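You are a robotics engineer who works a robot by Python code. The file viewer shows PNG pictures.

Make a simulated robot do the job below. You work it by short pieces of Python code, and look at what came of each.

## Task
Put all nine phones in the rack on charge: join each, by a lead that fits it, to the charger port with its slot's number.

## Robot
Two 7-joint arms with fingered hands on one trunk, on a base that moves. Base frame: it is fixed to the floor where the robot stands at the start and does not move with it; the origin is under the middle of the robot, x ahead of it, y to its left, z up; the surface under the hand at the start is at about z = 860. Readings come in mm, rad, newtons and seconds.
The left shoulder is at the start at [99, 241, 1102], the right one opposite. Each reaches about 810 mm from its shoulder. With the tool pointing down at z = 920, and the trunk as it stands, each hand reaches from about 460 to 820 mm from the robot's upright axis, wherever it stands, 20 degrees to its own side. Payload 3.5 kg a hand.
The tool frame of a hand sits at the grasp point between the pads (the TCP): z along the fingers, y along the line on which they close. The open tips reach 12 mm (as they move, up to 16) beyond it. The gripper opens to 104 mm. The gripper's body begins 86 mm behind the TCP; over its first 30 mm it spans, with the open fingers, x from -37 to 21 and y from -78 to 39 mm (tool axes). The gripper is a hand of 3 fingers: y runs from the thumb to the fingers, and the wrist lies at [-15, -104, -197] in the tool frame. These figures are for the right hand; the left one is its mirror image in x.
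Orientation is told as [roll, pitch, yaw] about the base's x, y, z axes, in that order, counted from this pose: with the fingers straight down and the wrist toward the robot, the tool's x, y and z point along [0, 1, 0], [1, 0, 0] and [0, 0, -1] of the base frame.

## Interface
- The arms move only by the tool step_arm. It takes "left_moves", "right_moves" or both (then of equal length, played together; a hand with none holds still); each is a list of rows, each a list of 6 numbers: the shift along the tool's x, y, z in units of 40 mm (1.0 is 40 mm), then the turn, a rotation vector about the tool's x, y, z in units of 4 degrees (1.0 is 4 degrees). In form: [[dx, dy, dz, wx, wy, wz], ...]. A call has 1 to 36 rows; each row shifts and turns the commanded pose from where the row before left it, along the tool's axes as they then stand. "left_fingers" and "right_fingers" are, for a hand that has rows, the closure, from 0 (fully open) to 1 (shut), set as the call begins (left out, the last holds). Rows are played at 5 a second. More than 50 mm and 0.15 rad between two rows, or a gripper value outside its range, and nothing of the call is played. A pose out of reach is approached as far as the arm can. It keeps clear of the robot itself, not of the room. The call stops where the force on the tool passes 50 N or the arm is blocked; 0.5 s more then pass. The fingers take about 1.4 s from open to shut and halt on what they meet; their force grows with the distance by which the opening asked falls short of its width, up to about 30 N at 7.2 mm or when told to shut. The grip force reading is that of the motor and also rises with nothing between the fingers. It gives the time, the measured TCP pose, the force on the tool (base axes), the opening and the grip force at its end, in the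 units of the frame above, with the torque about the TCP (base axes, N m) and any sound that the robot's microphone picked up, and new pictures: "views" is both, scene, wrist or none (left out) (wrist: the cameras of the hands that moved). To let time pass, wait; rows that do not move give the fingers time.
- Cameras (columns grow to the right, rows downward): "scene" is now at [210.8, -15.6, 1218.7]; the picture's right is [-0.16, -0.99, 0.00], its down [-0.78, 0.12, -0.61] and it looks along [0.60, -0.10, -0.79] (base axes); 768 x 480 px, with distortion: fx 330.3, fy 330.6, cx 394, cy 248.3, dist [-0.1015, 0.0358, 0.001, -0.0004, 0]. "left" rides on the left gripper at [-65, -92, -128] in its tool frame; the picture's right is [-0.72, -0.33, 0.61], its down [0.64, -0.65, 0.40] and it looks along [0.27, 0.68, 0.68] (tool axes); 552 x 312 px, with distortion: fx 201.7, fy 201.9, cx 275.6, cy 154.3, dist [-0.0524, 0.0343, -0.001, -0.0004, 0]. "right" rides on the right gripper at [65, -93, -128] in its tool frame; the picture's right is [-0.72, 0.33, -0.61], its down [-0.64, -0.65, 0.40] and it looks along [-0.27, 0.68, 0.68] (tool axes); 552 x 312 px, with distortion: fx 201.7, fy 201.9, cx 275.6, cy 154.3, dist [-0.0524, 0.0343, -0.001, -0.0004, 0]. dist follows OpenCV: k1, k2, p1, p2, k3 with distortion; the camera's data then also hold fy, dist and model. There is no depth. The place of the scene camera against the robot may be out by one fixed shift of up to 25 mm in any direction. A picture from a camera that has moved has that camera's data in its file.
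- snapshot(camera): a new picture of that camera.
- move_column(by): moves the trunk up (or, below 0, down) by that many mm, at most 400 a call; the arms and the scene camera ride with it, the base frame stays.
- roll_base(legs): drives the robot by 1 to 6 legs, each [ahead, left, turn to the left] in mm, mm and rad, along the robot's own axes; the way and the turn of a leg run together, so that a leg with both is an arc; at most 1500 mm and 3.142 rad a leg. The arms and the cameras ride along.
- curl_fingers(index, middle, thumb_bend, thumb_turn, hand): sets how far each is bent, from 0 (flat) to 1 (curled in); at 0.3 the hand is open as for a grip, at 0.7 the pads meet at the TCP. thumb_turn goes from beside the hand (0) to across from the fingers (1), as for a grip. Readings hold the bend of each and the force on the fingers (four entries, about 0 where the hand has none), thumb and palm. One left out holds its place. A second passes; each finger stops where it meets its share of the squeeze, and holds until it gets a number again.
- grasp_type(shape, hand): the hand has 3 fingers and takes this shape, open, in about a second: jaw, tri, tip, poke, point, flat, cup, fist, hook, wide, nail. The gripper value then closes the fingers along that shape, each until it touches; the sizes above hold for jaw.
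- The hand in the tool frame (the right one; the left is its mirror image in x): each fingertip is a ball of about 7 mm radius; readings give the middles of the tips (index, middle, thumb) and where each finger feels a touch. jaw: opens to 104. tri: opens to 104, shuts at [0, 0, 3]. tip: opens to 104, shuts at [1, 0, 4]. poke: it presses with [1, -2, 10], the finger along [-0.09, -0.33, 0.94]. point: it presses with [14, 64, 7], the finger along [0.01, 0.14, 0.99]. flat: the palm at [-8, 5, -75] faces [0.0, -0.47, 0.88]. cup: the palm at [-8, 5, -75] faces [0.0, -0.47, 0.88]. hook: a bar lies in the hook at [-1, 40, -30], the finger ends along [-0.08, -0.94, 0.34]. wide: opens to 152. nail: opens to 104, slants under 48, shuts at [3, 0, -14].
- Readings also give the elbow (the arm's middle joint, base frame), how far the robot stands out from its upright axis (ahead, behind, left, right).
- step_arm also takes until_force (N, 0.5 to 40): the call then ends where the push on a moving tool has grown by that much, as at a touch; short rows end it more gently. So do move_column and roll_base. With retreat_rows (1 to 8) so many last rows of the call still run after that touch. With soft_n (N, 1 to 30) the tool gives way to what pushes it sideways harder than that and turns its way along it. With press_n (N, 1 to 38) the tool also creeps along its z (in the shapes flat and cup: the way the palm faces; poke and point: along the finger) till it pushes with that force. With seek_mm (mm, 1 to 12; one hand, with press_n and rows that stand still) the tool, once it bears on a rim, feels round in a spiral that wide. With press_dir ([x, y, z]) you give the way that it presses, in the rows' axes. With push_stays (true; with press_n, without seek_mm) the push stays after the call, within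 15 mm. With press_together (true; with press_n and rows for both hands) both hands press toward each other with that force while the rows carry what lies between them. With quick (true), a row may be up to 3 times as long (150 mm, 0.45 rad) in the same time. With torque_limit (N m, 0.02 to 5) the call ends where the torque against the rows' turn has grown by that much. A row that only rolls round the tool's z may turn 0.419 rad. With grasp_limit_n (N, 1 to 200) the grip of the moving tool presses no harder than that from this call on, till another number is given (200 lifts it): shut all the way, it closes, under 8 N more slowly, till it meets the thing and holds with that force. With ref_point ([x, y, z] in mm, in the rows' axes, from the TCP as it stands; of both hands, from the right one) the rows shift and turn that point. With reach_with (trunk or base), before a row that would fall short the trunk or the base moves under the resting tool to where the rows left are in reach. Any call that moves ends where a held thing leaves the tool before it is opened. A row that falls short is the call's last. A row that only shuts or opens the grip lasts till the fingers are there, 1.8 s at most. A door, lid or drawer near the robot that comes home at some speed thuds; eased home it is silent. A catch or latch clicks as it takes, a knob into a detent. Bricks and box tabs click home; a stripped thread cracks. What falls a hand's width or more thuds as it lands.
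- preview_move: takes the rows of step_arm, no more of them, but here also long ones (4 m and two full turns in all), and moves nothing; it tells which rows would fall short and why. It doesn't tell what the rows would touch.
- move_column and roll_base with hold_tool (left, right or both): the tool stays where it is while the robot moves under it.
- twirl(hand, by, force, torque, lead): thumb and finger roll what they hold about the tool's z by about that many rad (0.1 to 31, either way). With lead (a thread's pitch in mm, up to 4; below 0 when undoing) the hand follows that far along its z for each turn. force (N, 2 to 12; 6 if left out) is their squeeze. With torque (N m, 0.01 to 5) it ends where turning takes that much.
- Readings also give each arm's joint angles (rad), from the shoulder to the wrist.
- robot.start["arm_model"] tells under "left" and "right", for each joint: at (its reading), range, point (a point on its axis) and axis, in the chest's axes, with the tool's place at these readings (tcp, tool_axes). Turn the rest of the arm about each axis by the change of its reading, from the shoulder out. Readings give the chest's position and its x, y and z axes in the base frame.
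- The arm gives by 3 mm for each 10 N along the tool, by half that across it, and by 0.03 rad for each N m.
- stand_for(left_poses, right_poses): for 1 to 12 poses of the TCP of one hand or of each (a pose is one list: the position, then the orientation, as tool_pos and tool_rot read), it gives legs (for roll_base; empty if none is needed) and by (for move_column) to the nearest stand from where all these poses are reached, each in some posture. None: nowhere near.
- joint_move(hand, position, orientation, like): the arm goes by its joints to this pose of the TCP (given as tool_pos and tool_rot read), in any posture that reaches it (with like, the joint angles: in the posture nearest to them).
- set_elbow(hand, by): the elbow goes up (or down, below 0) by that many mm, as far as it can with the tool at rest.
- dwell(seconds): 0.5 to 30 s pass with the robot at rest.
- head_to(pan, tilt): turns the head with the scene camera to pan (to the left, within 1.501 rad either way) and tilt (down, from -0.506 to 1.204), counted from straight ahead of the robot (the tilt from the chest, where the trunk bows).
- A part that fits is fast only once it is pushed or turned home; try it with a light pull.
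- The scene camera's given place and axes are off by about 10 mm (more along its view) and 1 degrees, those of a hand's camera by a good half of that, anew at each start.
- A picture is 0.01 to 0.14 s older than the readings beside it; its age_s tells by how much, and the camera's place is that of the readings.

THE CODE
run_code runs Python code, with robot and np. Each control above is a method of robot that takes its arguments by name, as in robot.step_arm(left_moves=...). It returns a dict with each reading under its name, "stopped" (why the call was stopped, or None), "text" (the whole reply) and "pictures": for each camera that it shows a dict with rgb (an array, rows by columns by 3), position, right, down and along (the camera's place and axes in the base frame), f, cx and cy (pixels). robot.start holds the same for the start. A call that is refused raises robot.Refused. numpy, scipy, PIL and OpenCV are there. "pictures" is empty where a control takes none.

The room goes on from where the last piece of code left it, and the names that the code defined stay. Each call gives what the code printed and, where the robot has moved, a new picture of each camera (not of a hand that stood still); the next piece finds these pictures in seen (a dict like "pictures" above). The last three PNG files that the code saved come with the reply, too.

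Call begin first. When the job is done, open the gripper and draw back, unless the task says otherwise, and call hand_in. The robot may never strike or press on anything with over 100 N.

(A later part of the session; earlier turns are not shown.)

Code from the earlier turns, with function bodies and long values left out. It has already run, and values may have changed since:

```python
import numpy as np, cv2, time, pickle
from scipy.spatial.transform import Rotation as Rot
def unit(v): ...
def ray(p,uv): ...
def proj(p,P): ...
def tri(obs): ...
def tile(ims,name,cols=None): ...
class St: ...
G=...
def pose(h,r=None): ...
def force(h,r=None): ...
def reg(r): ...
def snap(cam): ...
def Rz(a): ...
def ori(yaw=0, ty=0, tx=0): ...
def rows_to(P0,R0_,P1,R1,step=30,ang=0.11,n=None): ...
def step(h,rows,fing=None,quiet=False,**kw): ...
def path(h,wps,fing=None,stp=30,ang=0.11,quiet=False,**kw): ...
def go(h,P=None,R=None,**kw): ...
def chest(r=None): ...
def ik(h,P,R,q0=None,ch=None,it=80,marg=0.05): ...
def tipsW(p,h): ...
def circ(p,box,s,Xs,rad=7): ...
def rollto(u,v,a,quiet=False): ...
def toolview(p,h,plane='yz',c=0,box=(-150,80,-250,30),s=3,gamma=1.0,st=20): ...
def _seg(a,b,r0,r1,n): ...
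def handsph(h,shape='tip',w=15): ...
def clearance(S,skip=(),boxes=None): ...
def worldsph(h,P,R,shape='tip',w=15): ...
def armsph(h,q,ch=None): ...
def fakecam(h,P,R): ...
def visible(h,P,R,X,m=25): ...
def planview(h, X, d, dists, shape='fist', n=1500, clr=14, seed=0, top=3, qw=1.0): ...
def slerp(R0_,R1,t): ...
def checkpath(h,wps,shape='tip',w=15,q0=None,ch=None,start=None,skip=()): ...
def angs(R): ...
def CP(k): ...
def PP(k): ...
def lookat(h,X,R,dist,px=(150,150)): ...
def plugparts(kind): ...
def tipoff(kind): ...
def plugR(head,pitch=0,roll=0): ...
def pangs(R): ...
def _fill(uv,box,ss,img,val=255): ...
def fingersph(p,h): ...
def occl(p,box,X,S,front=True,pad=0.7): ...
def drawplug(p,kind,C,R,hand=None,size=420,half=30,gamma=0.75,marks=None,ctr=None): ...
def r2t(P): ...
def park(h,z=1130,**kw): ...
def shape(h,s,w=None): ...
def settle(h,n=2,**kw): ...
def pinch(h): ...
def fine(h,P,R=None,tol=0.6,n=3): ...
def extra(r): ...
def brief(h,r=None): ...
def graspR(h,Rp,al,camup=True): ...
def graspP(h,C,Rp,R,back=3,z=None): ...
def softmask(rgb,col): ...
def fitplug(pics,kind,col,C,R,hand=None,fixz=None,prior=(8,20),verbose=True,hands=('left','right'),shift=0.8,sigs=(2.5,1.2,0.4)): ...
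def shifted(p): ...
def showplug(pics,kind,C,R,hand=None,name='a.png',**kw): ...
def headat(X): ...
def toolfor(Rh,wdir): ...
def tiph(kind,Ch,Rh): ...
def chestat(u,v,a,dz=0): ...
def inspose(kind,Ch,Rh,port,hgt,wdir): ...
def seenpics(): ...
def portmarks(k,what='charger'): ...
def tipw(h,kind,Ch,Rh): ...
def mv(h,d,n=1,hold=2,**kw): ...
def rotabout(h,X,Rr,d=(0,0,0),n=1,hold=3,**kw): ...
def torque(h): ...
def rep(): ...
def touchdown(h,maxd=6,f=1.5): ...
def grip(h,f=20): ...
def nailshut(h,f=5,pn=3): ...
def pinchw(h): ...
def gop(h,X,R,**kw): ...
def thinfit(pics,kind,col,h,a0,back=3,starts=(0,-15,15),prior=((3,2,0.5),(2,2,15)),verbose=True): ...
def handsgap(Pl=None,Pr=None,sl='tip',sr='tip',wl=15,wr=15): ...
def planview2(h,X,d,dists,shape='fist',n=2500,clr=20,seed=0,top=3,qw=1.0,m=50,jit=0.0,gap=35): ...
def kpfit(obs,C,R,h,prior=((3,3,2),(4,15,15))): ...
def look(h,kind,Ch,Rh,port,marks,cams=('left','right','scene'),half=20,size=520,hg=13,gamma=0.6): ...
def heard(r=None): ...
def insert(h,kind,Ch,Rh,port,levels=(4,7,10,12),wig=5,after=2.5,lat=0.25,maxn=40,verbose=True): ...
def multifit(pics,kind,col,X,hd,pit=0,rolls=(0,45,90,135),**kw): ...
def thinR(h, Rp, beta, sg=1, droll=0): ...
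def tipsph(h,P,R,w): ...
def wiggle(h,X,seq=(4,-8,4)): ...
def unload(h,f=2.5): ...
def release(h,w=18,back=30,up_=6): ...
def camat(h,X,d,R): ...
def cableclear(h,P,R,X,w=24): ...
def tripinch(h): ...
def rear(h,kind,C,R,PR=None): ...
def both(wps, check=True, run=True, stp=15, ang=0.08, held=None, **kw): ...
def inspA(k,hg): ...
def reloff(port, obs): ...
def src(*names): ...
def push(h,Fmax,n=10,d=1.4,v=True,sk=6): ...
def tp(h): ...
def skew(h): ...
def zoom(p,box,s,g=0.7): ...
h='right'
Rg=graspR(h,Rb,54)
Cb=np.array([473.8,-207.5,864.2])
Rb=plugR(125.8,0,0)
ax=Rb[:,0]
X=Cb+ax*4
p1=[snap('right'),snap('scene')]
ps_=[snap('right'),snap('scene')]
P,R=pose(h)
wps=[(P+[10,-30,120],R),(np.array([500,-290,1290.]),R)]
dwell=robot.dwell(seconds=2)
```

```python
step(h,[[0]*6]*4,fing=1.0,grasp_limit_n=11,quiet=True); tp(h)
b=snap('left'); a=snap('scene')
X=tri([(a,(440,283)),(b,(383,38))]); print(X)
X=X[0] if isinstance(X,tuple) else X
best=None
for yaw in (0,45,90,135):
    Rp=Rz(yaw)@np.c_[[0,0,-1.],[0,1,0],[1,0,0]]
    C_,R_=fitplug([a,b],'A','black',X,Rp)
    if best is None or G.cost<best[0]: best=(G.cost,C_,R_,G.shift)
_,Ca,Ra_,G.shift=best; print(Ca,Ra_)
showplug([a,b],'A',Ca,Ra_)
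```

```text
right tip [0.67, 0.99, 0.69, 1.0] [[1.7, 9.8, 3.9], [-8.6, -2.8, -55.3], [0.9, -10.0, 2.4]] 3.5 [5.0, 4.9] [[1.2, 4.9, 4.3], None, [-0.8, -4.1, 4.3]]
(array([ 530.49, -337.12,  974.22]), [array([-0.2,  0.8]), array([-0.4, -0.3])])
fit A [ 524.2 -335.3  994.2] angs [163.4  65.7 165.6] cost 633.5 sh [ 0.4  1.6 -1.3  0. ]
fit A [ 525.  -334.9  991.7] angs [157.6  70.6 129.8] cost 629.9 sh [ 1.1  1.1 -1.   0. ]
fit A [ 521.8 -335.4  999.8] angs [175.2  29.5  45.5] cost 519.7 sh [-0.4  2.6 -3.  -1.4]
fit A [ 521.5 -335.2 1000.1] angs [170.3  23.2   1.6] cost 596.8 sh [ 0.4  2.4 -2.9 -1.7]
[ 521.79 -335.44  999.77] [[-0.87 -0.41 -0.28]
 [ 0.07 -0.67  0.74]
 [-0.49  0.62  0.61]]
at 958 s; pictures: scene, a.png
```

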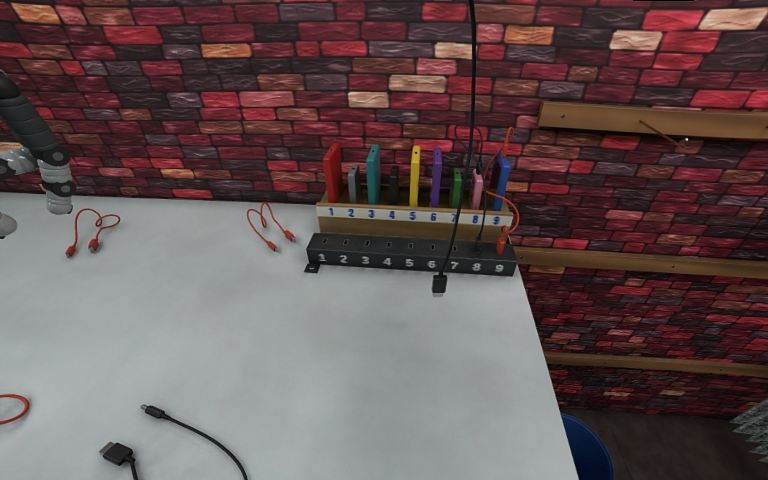

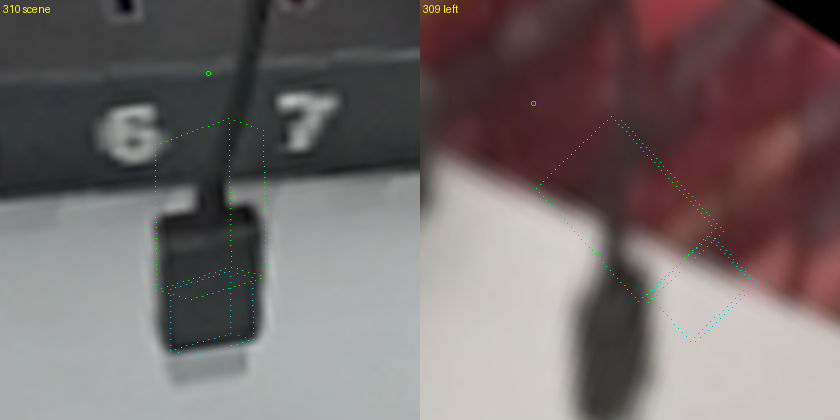

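```python
P,R=pose(h); wps=[(np.array([490,-255,1295.]),Rz(-45)@R)]
print(checkpath(h,wps)); path(h,wps,stp=8,ang=0.05); tp(h)
hl='left'; shape(hl,'tip',24)
Xa=np.array([478,-298,979.])
for d,R in (((-50,85,100),ori(-35,0,5)),((-85,5,105),ori(-5,0,15)),((-30,95,70),ori(-50,0,15))):
    P=camat(hl,Xa,d,R); print(P,checkpath(hl,[(P,R)]),cableclear(hl,P,R,Xa),visible(hl,P,R,Xa))
reg(robot.dwell(seconds=2)); a=snap('scene'); b=snap('left')
```

```text
{'hand': (312.1, 'wall', 0), 'arm': (235.2, 'table', 0), 'err': np.float64(0.1), 'jump': np.float64(0.22), 'q': array([ 2.62,  0.4 , -1.4 ,  1.82,  1.49, -1.27,  2.3 ])}
t962 r P[ 490.6 -255.9 1295.3] F[-0.4 -0.2  0.4] w5.0 ff(5.0, 0.0, 4.9) err 1.1 mm 0.2 deg
right tip [0.66, 0.99, 0.68, 1.0] [[1.7, 9.8, 3.9], [-8.6, -2.8, -55.3], [1.9, -8.4, 3.4]] 5.0 [5.0, 4.9] [[1.7, 6.4, 3.5], None, [1.2, -2.5, 4.2]]
[ 531.09 -207.77  933.86] {'hand': (71.4, 'table', 28), 'arm': (165.4, 'table', 6), 'err': np.float64(0.0), 'jump': np.float64(0.06), 'q': array([ 1.63,  0.76, -1.26,  2.09,  1.21, -1.37,  0.69])} 79.8 True
[ 453.33 -234.62  926.93] {'hand': (60.5, 'table', 28), 'arm': (185.4, 'table', 4), 'err': np.float64(0.0), 'jump': np.float64(0.1), 'q': array([ 1.74,  0.58, -1.37,  2.24,  1.26, -1.73,  1.52])} 37.4 True
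[ 531.94 -204.38  891.93] {'hand': (25.5, 'table', 28), 'arm': (151.4, 'table', 6), 'err': np.float64(0.0), 'jump': np.float64(0.07), 'q': array([ 1.59,  0.68, -1.3 ,  1.9 ,  1.35, -1.39,  0.32])} 77.7 False
at 965 s; pictures: scene, right, left
```

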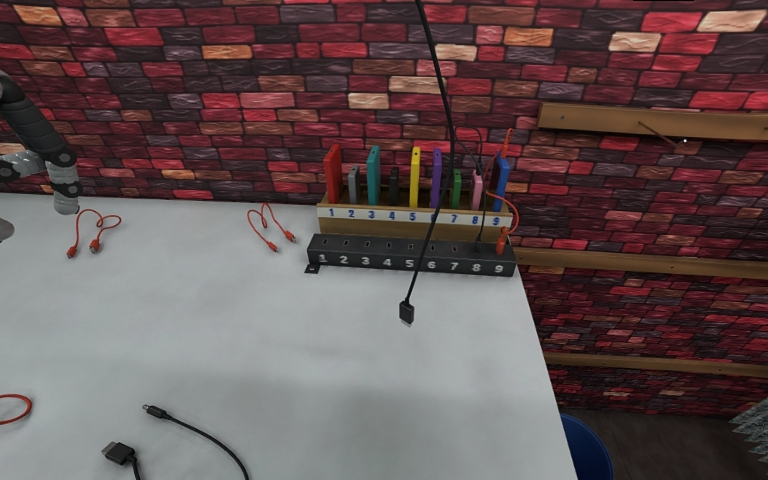

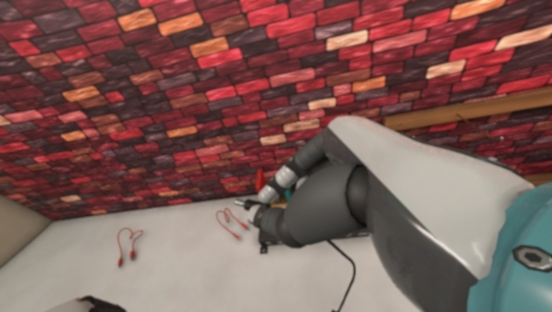

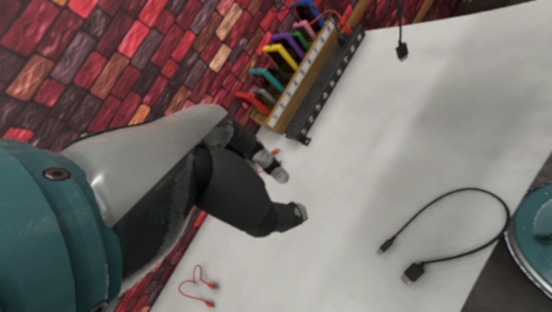

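```python
def hangfit(pics,kind,col,X,yaws=(0,45,90,135),prior=(8,20)):
    best=None
    for yaw in yaws:
        Rp=Rz(yaw)@np.c_[[0,0,-1.],[0,1,0],[1,0,0]]
        C_,R_=fitplug(pics,kind,col,X,Rp,verbose=False,prior=prior)
        if best is None or G.cost<best[0]: best=(G.cost,C_,R_,G.shift)
    G.cost,C,R,G.shift=best
    print('hang',C.round(1),'axis',R[:,0].round(2),'normal',R[:,2].round(2),'nyaw %.0f'%np.degrees(np.arctan2(R[1,2],R[0,2])),'cost %.0f'%G.cost); return C,R
Xa=tri([(a,(406,312)),(b,(402,50))])[0]; print(Xa)
pp=[]
for d,R in (((-50,85,100),ori(-35,0,5)),((-85,5,105),ori(-5,0,15))):
    P=camat(hl,Xa,d,R); print(cableclear(hl,P,R,Xa)); go(hl,P,R,stp=25); settle(hl,3); pp.append(snap('left'))
    if len(pp)==1: pp.append(snap('scene'))
Ca,Ra_=hangfit(pp,'A','black',Xa)
showplug(pp,'A',Ca,Ra_)
```

```text
[ 478.49 -300.23  980.94]
79.8
t968 l P[ 533.1 -207.1  934.6] F[-0.7 -0.1  0.3] w22.3 ff(0.0, 0.0, 0.1) err 3.5 mm 0.4 deg
37.4
t970 l P[ 453.2 -237.8  930. ] F[-0.  -0.7  0.2] w22.3 ff(0.0, 0.0, 0.1) err 1.6 mm 0.4 deg
hang [ 476.8 -301.2  981.1] axis [-0.02  0.02 -1.  ] normal [ 0.8  -0.59 -0.03] nyaw -36 cost 183
at 971 s; pictures: scene, left, a.png
```

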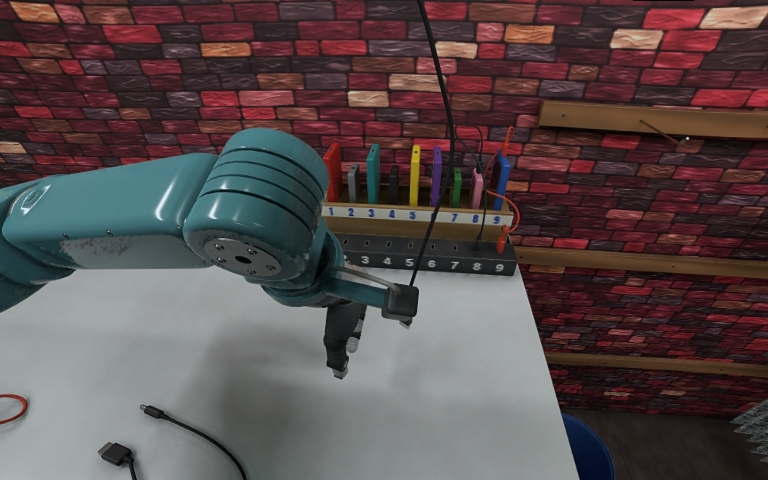

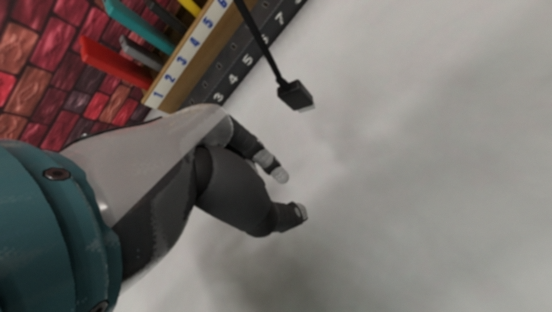

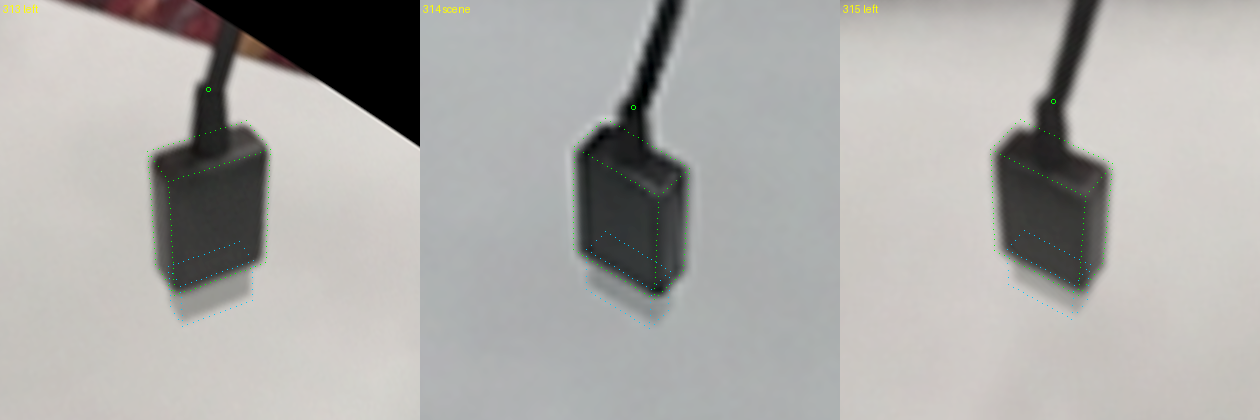

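```python
def cablepts(p,pix,A,B):
    # cable in the upright plane through A and B
    n=unit(np.cross(np.array(B)-A,[0,0,1.])); out=[]
    for uv in pix:
        d=ray(p,uv)[0]; out.append(p['position']+d*((A-p['position'])@n)/(d@n))
    return np.array(out)
def dens(pts,s=5):
    return np.concatenate([np.linspace(a,b,max(2,int(np.linalg.norm(b-a)/s))) for a,b in zip(pts[:-1],pts[1:])])
def cabgap(h,wps,cab,w=24,start=None,arm=True):
    P0,Ra=start or pose(h); out=[]; cab=dens(np.array(cab)); q=np.array(G.r[h+'_joint angles']); ch=chest()
    for P,R in wps:
        P=np.array(P,float); n=len(rows_to(P0,Ra,P,R,10,0.1)); m=(1e9,0)
        for t in np.arange(1,n+1)/n:
            Pi=P0+(P-P0)*t; Ri=slerp(Ra,R,t); S=tipsph(h,Pi,Ri,w)
            if arm: q,_=ik(h,Pi,Ri,q,ch,it=15,marg=0.02); S=np.r_[S,armsph(h,q,ch)]
            D=np.linalg.norm(S[:,None,:3]-cab[None],axis=2)-S[:,None,3]; m=min(m,(round(float(D.min()),1),int(D.min(1).argmin())))
        out.append(m); P0,Ra=P,R
    return out
cab=cablepts(a,[(409,298),(420,262),(437,208),(451,160),(451,135),(441,80),(420,0)],Ca,pinchw('right')); print(cab.round(0))
cab=np.r_[[Ca-Ra_[:,0]*11],cab]
def takeplan(h,C,Rp,beta,yhint,back=4,dist=55):
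    sg=1 if Rp[:,2]@yhint>0 else -1
    R=thinR(h,Rp,beta,sg); X=C-Rp[:,0]*back; P=X-R@np.array([0,0,3.5]); ap=R[:,2].copy(); ap[2]=0; ap=unit(ap)
    return P,R,ap
Pg,Rg,ap=takeplan(hl,Ca,Ra_,46,np.array([1.,-1,0])); print(Pg,angs(Rg),ap)
wps=[(np.array([395,-235,965.]),ori(-20,0,10)),(np.array([395,-300,985.]),slerp(ori(-20,0,10),Rg,0.6)),(Pg-ap*60,Rg),(Pg,Rg)]
print(checkpath(hl,wps,w=24)); print(cabgap(hl,wps,cab))
```

```text
[[ 476. -303. 1006.]
 [ 474. -311. 1056.]
 [ 471. -322. 1115.]
 [ 469. -329. 1156.]
 [ 469. -327. 1174.]
 [ 472. -317. 1208.]
 [ 476. -302. 1251.]]
[ 475.42 -303.39  987.52] [-38.36  46.09   2.66] [0.57 0.82 0.  ]
{'hand': (75.1, 'table', 28), 'arm': (183.0, 'table', 3), 'err': np.float64(0.1), 'jump': np.float64(0.14), 'q': array([ 2.16,  0.03, -1.67,  2.15,  1.07, -1.89,  1.11])}
[(36.7, 6), (40.5, 0), (46.1, 46), (11.1, 47)]
at 971 s; pictures: none, as the robot has not moved
```

```python
path(hl,wps[:3],stp=20); settle(hl,3)
b=snap('left'); print(visible(hl,*pose(hl),Ca))
go(hl,Pg,Rg,stp=8,until_force=3); settle(hl,3); tp(hl); print(pinchw(hl)-Ca)
b2=snap('left'); a2=snap('scene'); G.shift={}
showplug([b,b2,a2],'A',Ca,Ra_,marks=[pinchw(hl)])
```

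```text
t974 l P[ 441.2 -350.1  986. ] F[-0.  -0.6 -0.3] w22.3 ff(0.0, 0.1, 0.0) err 3.0 mm 1.2 deg
False
t978 l P[ 476.7 -304.   987.7] F[-0.5  0.5 -0.9] w22.3 ff(0.0, 0.0, 0.1) err 1.4 mm 0.3 deg
left tip [0.6, 0.93, 0.61, 1.0] [[-0.1, 19.1, 3.8], [9.6, -4.3, -46.9], [0.8, -20.6, 2.6]] 22.3 [0.1, 0.0] None
[ 1.07 -0.08  4.55]
at 979 s; pictures: scene, left, a.png
```

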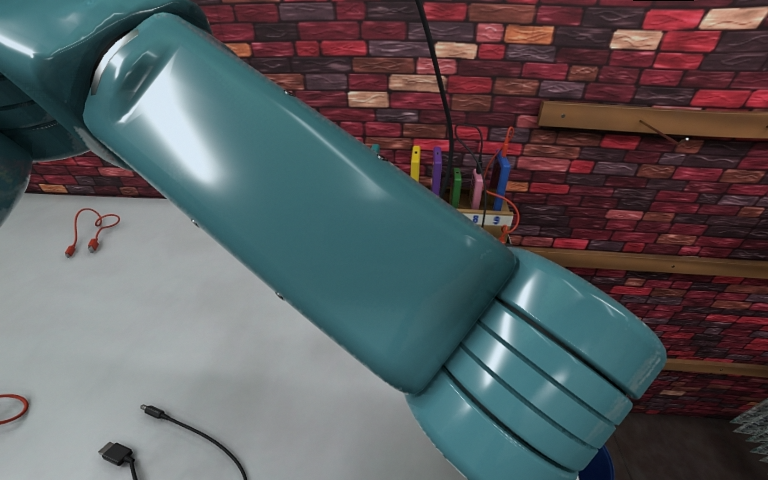

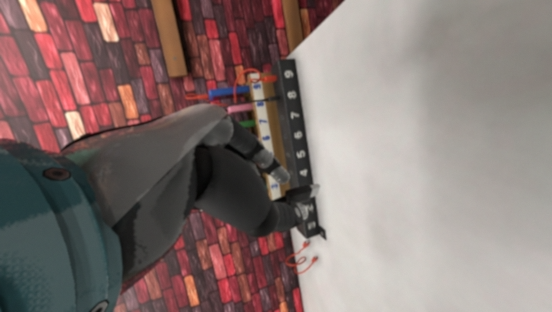

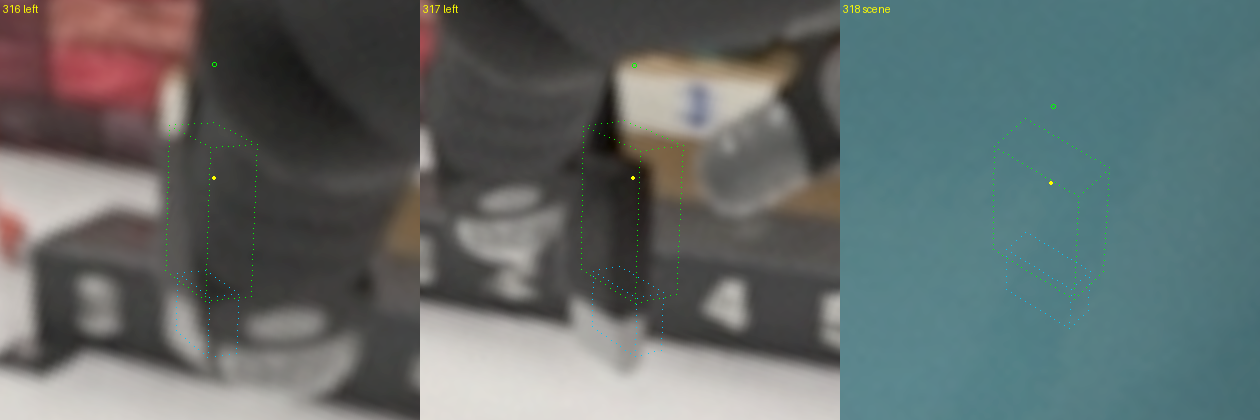

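```python
print(pose('right')[0],pp[0]['tools']['right'][0],pp[2]['tools']['right'][0],angs(pose('right')[1]),angs(pp[0]['tools']['right'][1]))
reg(robot.dwell(seconds=1.5)); b2=snap('left'); c2=snap('right')
print(proj(c2,Ca))
showplug([b2,c2],'A',Ca,Ra_,marks=[pinchw(hl)],size=600)
```

```text
[ 490.15 -255.82 1295.  ] [ 490.49 -255.93 1295.4 ] [ 490.37 -255.87 1295.4 ] [-18.27  54.26   0.49] [-18.43  54.26   0.69]
[335.09 315.75]
at 980 s; pictures: scene, a.png
```

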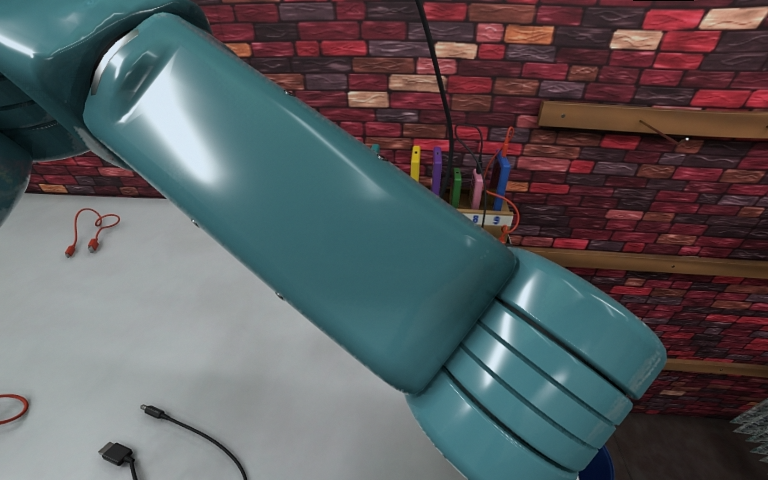

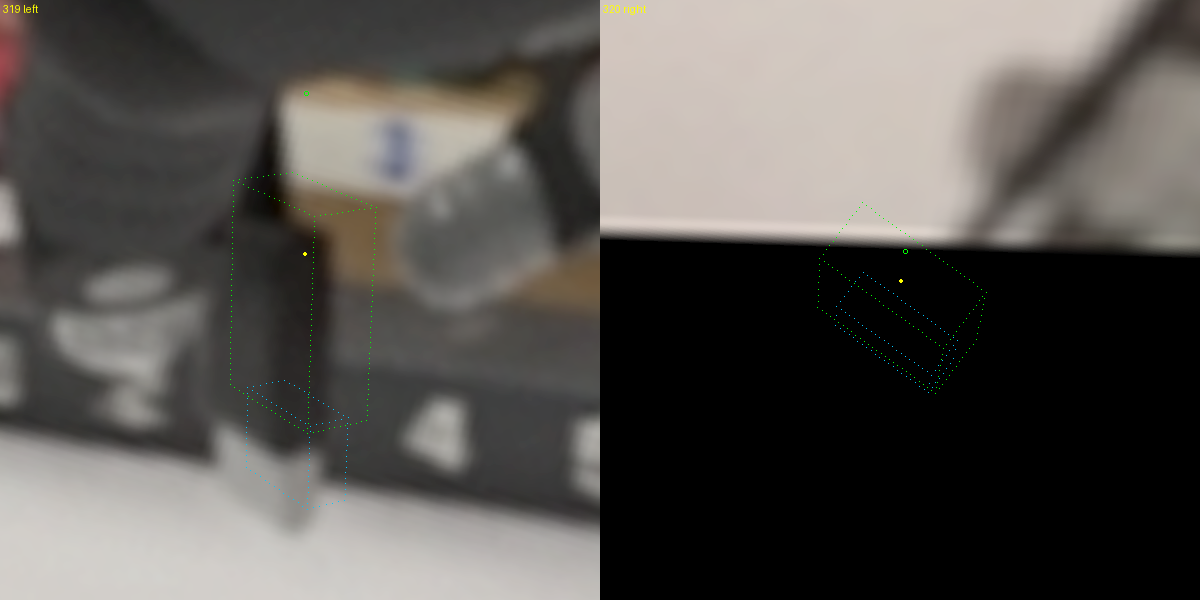

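```python
mv(hl,np.array([0,0,-2.])-Rg[:,1]*2,n=2)
step(hl,[[0]*6]*4,fing=1.0,grasp_limit_n=5,quiet=True); tp(hl)
step(hl,[[0]*6]*4,fing=1.0,grasp_limit_n=14,quiet=True); tp(hl)
b2=snap('left')
P,R=pose(hl); CAh=R.T@(Ca+[0,0,-2]-Rg[:,1]*2-P); RAh=R.T@Ra_; print(CAh,RAh)
G.shift={}; showplug([b2],'A',CAh,RAh,hl,marks=[pinchw(hl)],size=600)
```

```text
left tip [0.67, 0.99, 0.67, 1.0] [[-1.7, 3.8, 4.3], [9.3, -2.9, -56.8], [-0.2, -14.1, 3.1]] 0.0 [6.9, 6.9] [[-0.6, -0.2, 3.6], None, [-0.2, -8.1, 4.1]]
left tip [0.68, 1.0, 0.68, 1.0] [[-0.8, 7.3, 3.7], [9.6, -1.8, -58.2], [0.4, -9.4, 2.2]] 2.6 [14.8, 14.8] [[-0.2, 3.2, 4.5], None, [-0.8, -5.1, 3.7]]
[-3.51 -1.58  5.98] [[-0.72  0.7  -0.  ]
 [-0.   -0.    1.  ]
 [ 0.7   0.72  0.  ]]
at 984 s; pictures: scene, left, a.png
```

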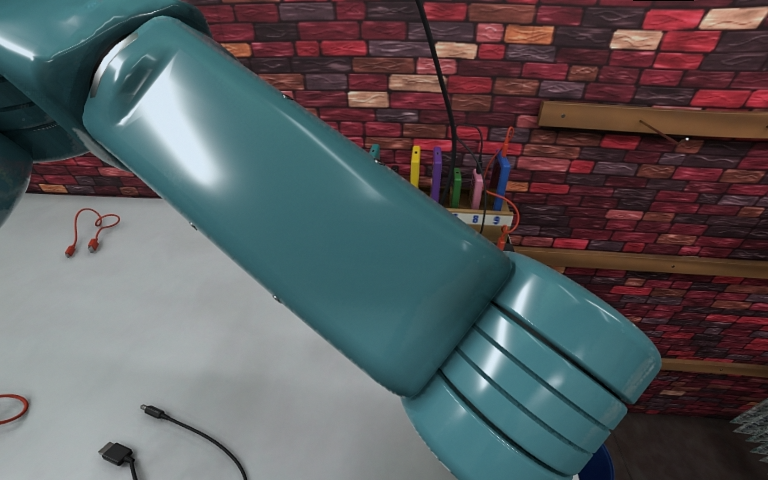

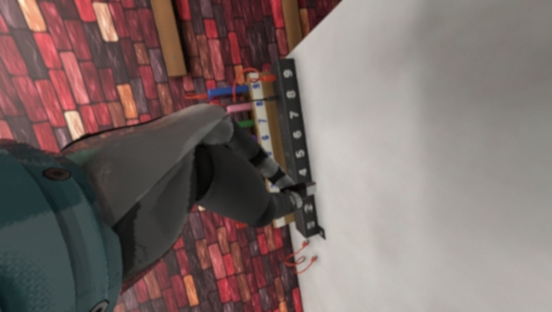

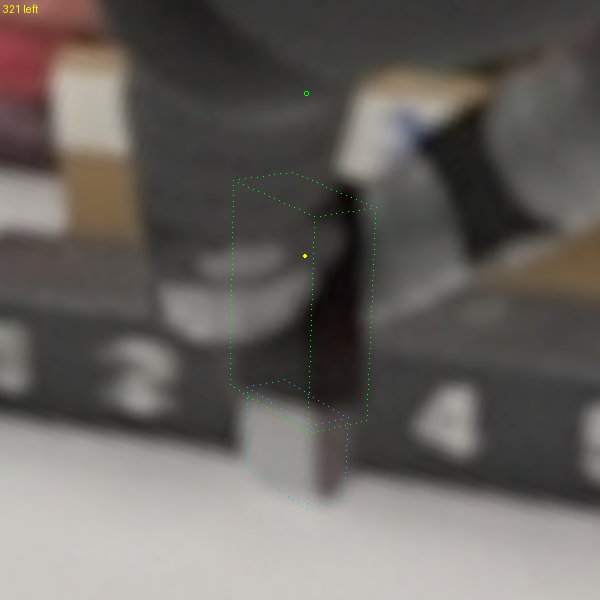

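```python
k=7; port=CP(k)
step(hl,[[0]*6]*4,fing=1.0,grasp_limit_n=24,quiet=True); tp(hl); tp('right')
Ph,Rh_=inspA(k,25); print(Ph,angs(Rh_))
Pl,Rl=pose(hl); Pr,Rr_=pose('right')
Rr2=ori(0,50,0)
wps=[((Pl+[20,0,0],Rl),(Pr+[20,-10,-35],Rr_)),(((590,-340,985),slerp(Rl,Rh_,0.7)),((600,-320,1220),slerp(Rr_,Rr2,0.6))),((Ph,Rh_),((700,-360,1170),Rr2))]
both(wps,run=False)
```

```text
left tip [0.68, 1.0, 0.68, 1.0] [[-0.8, 7.3, 3.7], [8.5, -1.8, -59.2], [0.4, -9.4, 2.2]] 1.9 [23.4, 23.4] [[-1.0, 3.8, 4.4], None, [0.3, -4.4, 2.8]]
right tip [0.67, 0.99, 0.68, 1.0] [[1.7, 9.8, 3.9], [-8.6, -2.8, -55.3], [0.5, -9.9, 3.4]] 5.5 [4.9, 5.0] [[0.9, 5.2, 4.2], None, [1.1, -3.4, 4.5]]
[ 698.26 -374.05  948.19] [-89.87  45.72  -0.26]
{'gap': 91.1, 'len': 295, 'err': 0.4, 'clr': (47.4, 'charger', 28, 'left')}
at 985 s; pictures: scene
```

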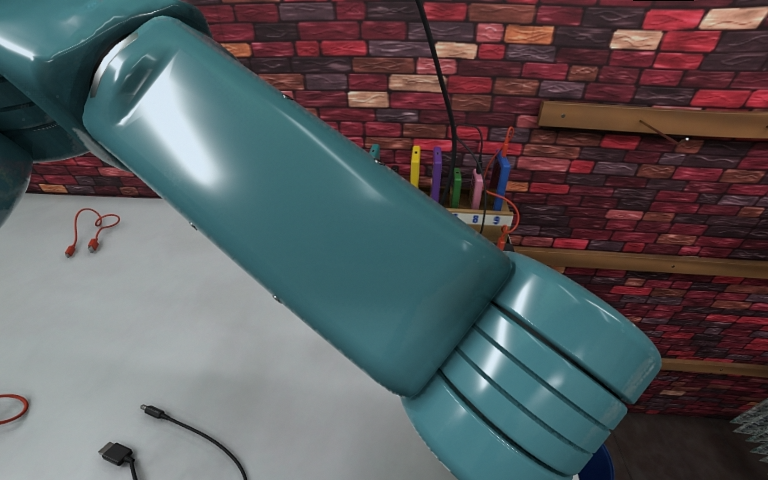

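```python
both(wps); settle(hl,2); headat(port+[0,0,40])
ps_=look(hl,'A',CAh,RAh,port,portmarks(7),cams=('left','right','scene'),half=30,size=520,hg=20)
```

```text
{'gap': 91.1, 'len': 295, 'err': 0.4, 'clr': (47.4, 'charger', 28, 'left')}
t989 l P[ 698.3 -373.9  948.7] F[ 1.   0.5 -0.3] w1.9 ff(23.1, 0.1, 23.1) err 0.5
t989 r P[ 700.3 -360.5 1171.1] F[ 0.4  1.1 -0.2] w5.5 ff(4.9, 0.0, 5.1) err 1.3
ids [323, 324, 325] tip-port [ 0.03  0.48 25.21]
at 991 s; pictures: scene, right, left, a.png
```

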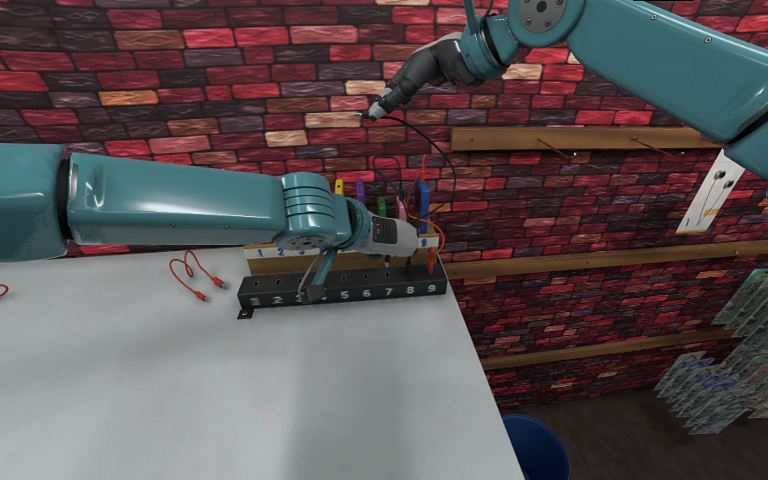

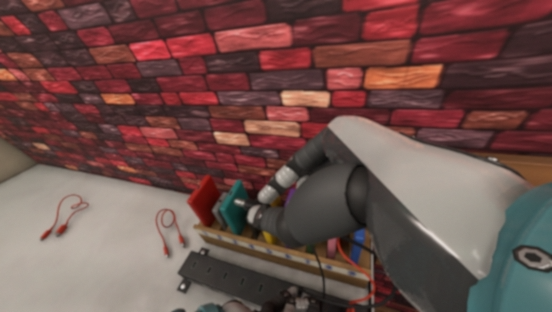

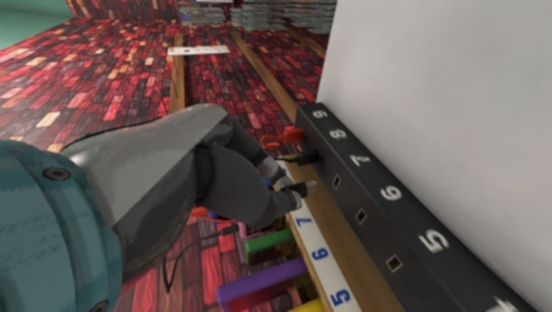

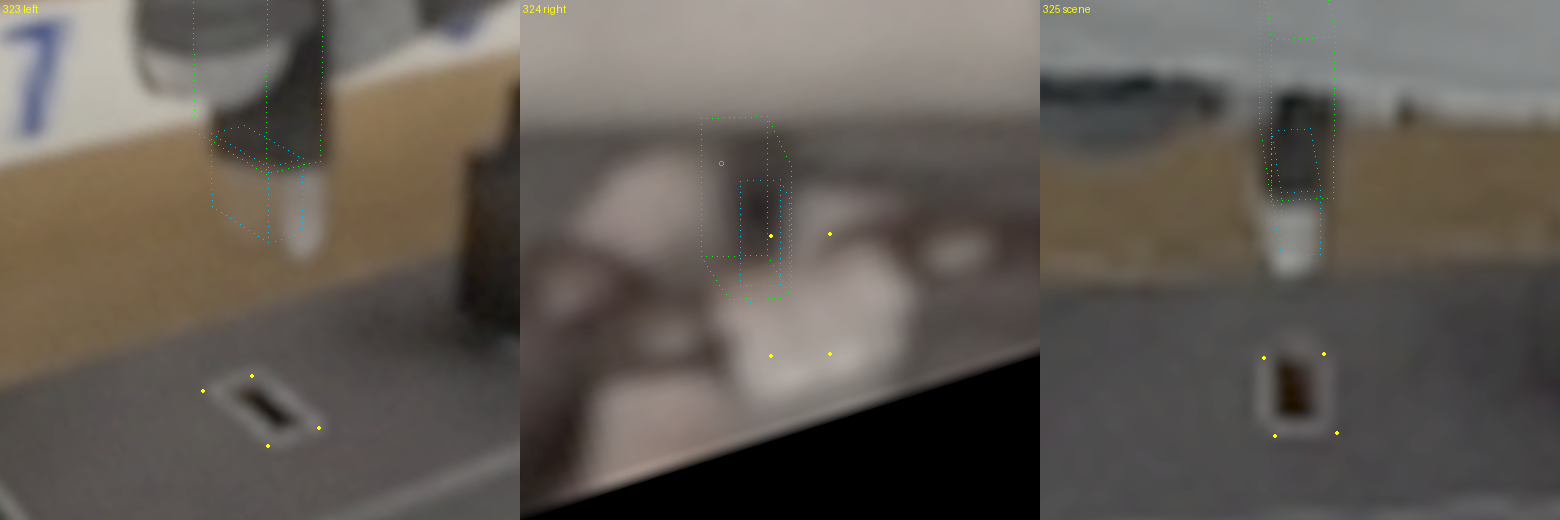

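```python
P,R=pose(hl); CAh=CAh+R.T@np.array([-3.2,0.5,0])
mv(hl,(3.2,-0.8,-17),n=4)
ps_=look(hl,'A',CAh,RAh,port,portmarks(7),cams=('left','scene'),half=22,size=600,hg=12)
```

```text
ids [326, 327] tip-port [-2.53  1.42  7.52]
at 992 s; pictures: scene, right, left, a.png
```

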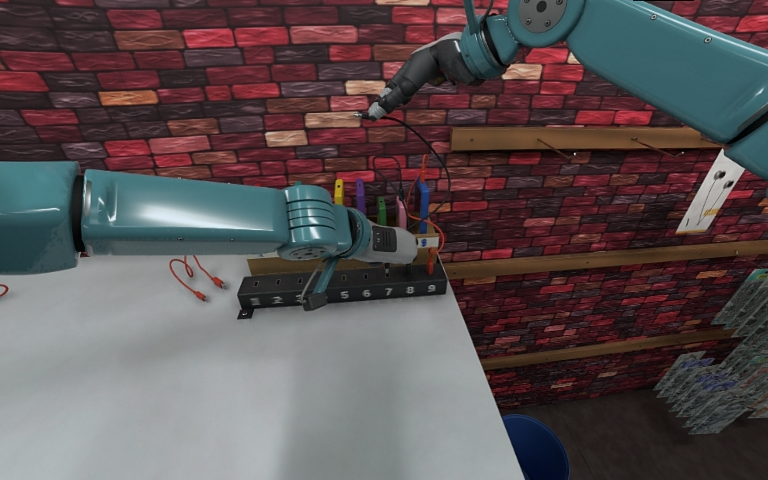

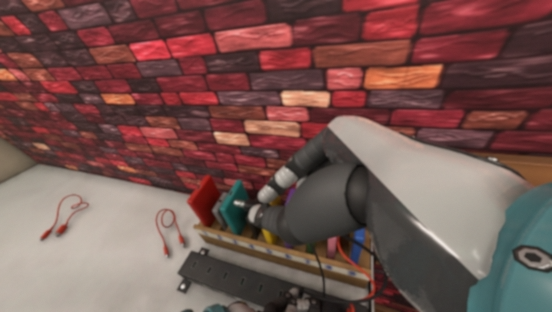

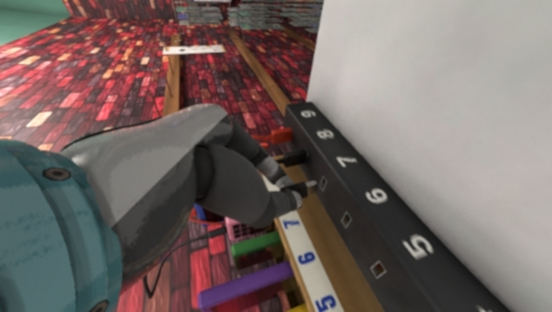

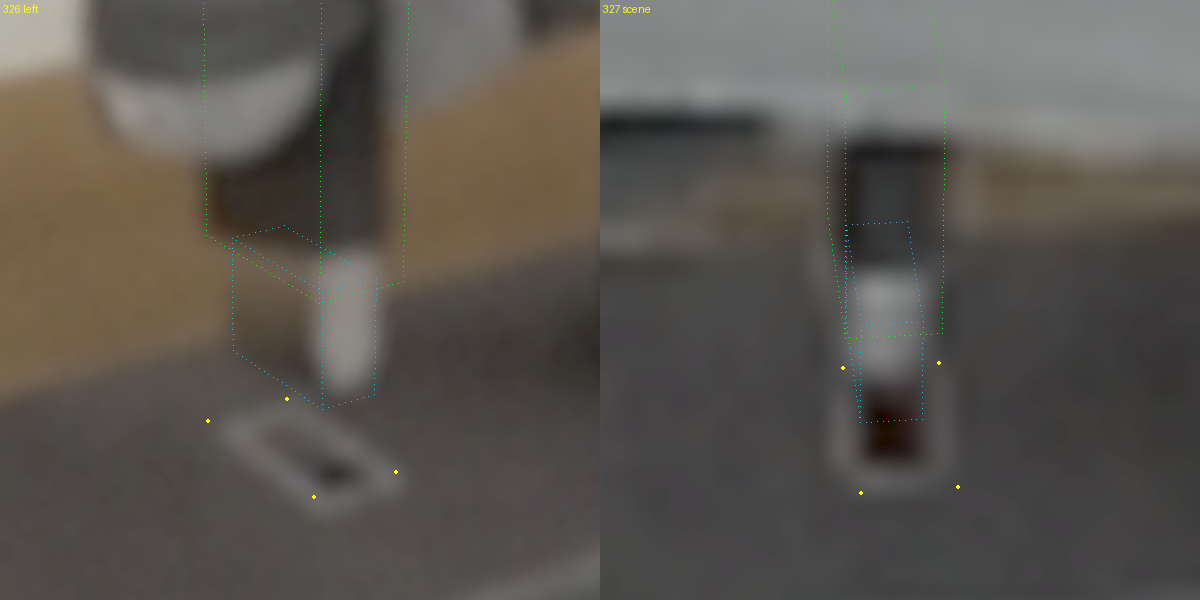

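```python
L,S=ps_
obs=[(L,(320,392),(20,-6,-2.1)),(L,(375,383),(20,-6,2.1)),(L,(316,256),(11,-6,-2.1)),(L,(210,228),(11,7.1,-3.3)),(L,(386,245),(11,-7.1,3.3)),(L,(388,100),(0,-7.1,3.3)),(L,(228,340),(20,6,-2.1)),(S,(888,383),(20,-6,0)),(S,(890,266),(11,-7.5,0)),(S,(893,160),(1.5,-7.5,0))]
C2,R2=kpfit(obs,CAh,RAh,hl); P,R=pose(hl); print((R@R2).round(2))
showplug(ps_,'A',C2,R2,hl,half=22,size=600,marks=portmarks(7),ctr=port+[0,0,12],gamma=0.6)
```

```text
kp change [ 15.2  28.4  30.7 -18.5   2.1  -4. ] rms 1.34 C [ 3.1 28.5 34.7] a [-0.766, -0.029, 0.642]
[[-0.08  0.95  0.32]
 [ 0.03  0.32 -0.95]
 [-1.   -0.07 -0.06]]
at 992 s; pictures: a.png
```

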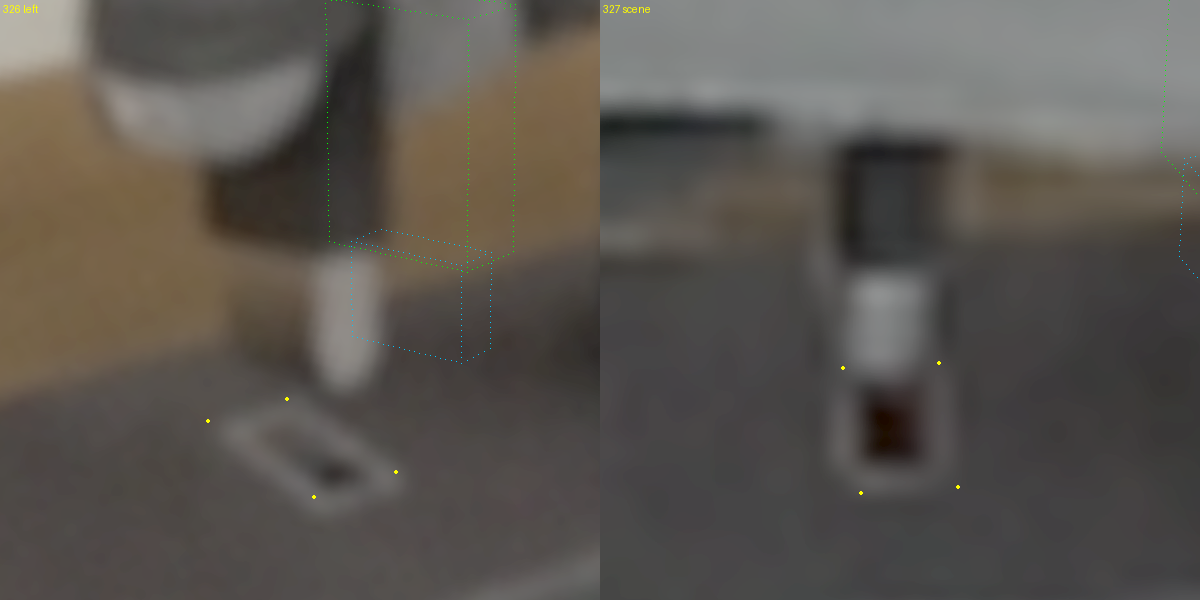

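```python
def kp(obs,C,R,h,size=600,**kw):
    C2,R2=kpfit([(p,(xy[0]%size,xy[1]),m) for p,xy,m in obs],C,R,h,**kw)
    if h: print('world axes',(pose(h)[1]@R2).T.round(3).tolist())
    return C2,R2
showplug(ps_,'A',CAh,RAh,hl,half=22,size=600,marks=portmarks(7),ctr=port+[0,0,12],gamma=0.6)
C2,R2=kp(obs,CAh,RAh,hl)
showplug(ps_,'A',C2,R2,hl,half=22,size=600,marks=portmarks(7),ctr=port+[0,0,12],gamma=0.6); print(tipw(hl,'A',C2,R2)-port)
```

```text
kp change [-1.8  2.7  0.4  0.8  2.4 -7.6] rms 0.31 C [-2.5 -1.7  4.4] a [-0.801, -0.046, 0.597]
world axes [[-0.137, 0.049, -0.989], [0.99, -0.009, -0.138], [-0.016, -0.999, -0.047]]
[-2.42  1.85  9.55]
at 992 s; pictures: a.png
```

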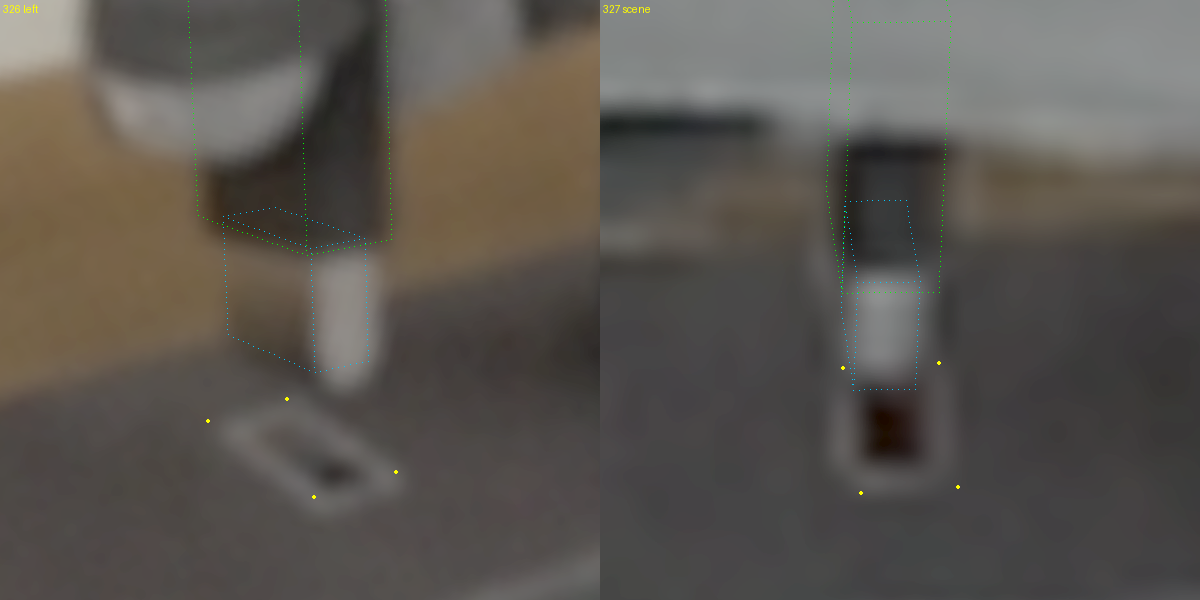

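```python
CAh,RAh=C2,R2
def upright(h,kind,Ch,Rh,d=(0,0,0),frac=1.0,flat=True):
    P,R=pose(h); W=R@Rh; X=P+R@tiph(kind,Ch,Rh)
    if flat:
        w=np.array([np.sign(W[0,1]),0,0.]); a=np.array([0,0,-1.]); Rr=np.c_[a,w,np.cross(a,w)]@W.T; rv=Rot.from_matrix(Rr).as_rotvec()
    else:
        ax=np.cross(W[:,0],[0,0,-1.]); rv=unit(ax)*np.arcsin(np.linalg.norm(ax))
    Rr=Rot.from_rotvec(rv*frac).as_matrix(); n=int(np.degrees(np.linalg.norm(rv*frac))/2.5)+2
    print('turn',np.degrees(rv*frac).round(1)); return rotabout(h,X,Rr,d=d,n=n)
upright(hl,'A',CAh,RAh,d=(0,-0.3,-4.5),frac=0.85); print(brief(hl))
ps_=look(hl,'A',CAh,RAh,port,portmarks(7),cams=('left','scene'),half=22,size=600,hg=12)
```

```text
turn [-2.3 -6.7  0.6]
t994 l P[ 696.7 -372.6  927.6] F[ 0.4 -0.4  0.5] w1.6 ff(22.5, 0.0, 22.4)
ids [328, 329] tip-port [-1.84  1.58  6.37]
at 994 s; pictures: scene, left, a.png
```

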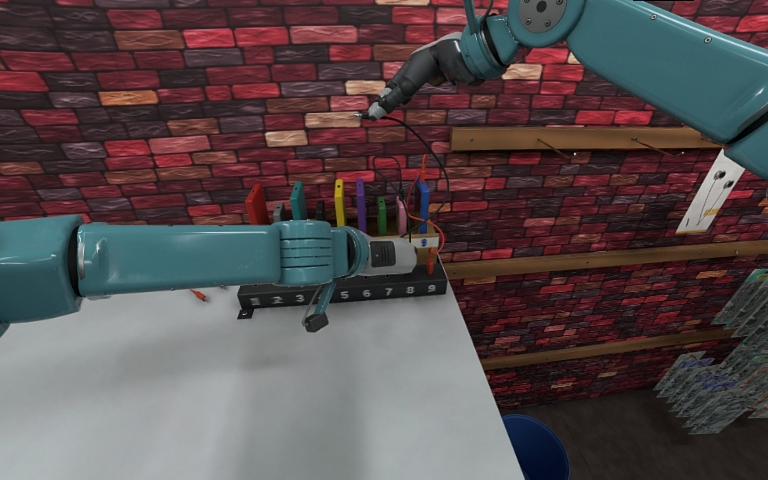

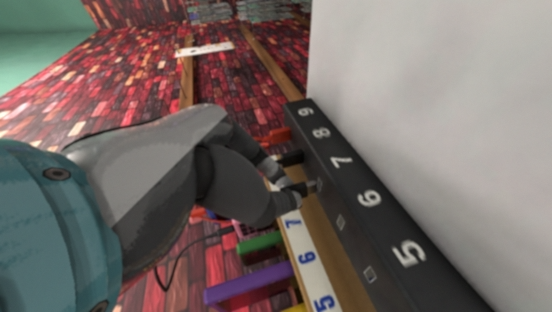

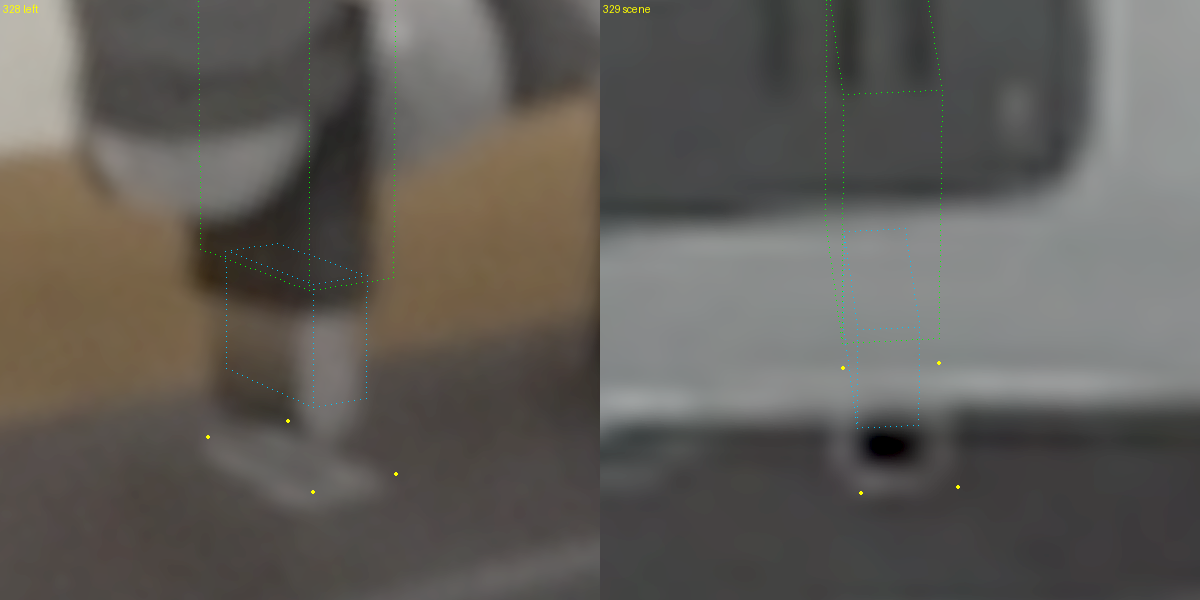

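```python
src('calpic','snap','reg')
mv(hl,(-1.2,-0.4,-1.5),n=1)
ps_=look(hl,'A',CAh,RAh,port,portmarks(7),cams=('left',),half=22,size=600,hg=12)
```

```text
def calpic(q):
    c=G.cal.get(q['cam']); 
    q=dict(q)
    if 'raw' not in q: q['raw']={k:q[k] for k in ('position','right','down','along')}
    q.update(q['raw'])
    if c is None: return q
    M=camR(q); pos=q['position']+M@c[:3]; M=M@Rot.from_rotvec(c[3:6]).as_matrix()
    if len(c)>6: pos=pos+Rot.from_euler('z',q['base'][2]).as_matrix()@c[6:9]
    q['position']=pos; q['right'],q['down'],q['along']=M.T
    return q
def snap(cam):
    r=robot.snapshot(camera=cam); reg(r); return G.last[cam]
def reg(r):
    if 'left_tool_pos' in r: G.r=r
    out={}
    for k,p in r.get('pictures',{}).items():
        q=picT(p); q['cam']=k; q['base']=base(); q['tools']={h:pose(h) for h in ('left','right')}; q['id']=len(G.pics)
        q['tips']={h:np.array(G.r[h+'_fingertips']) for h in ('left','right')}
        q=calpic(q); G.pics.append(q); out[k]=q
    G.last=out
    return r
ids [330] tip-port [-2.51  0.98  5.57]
at 995 s; pictures: scene, a.png
```

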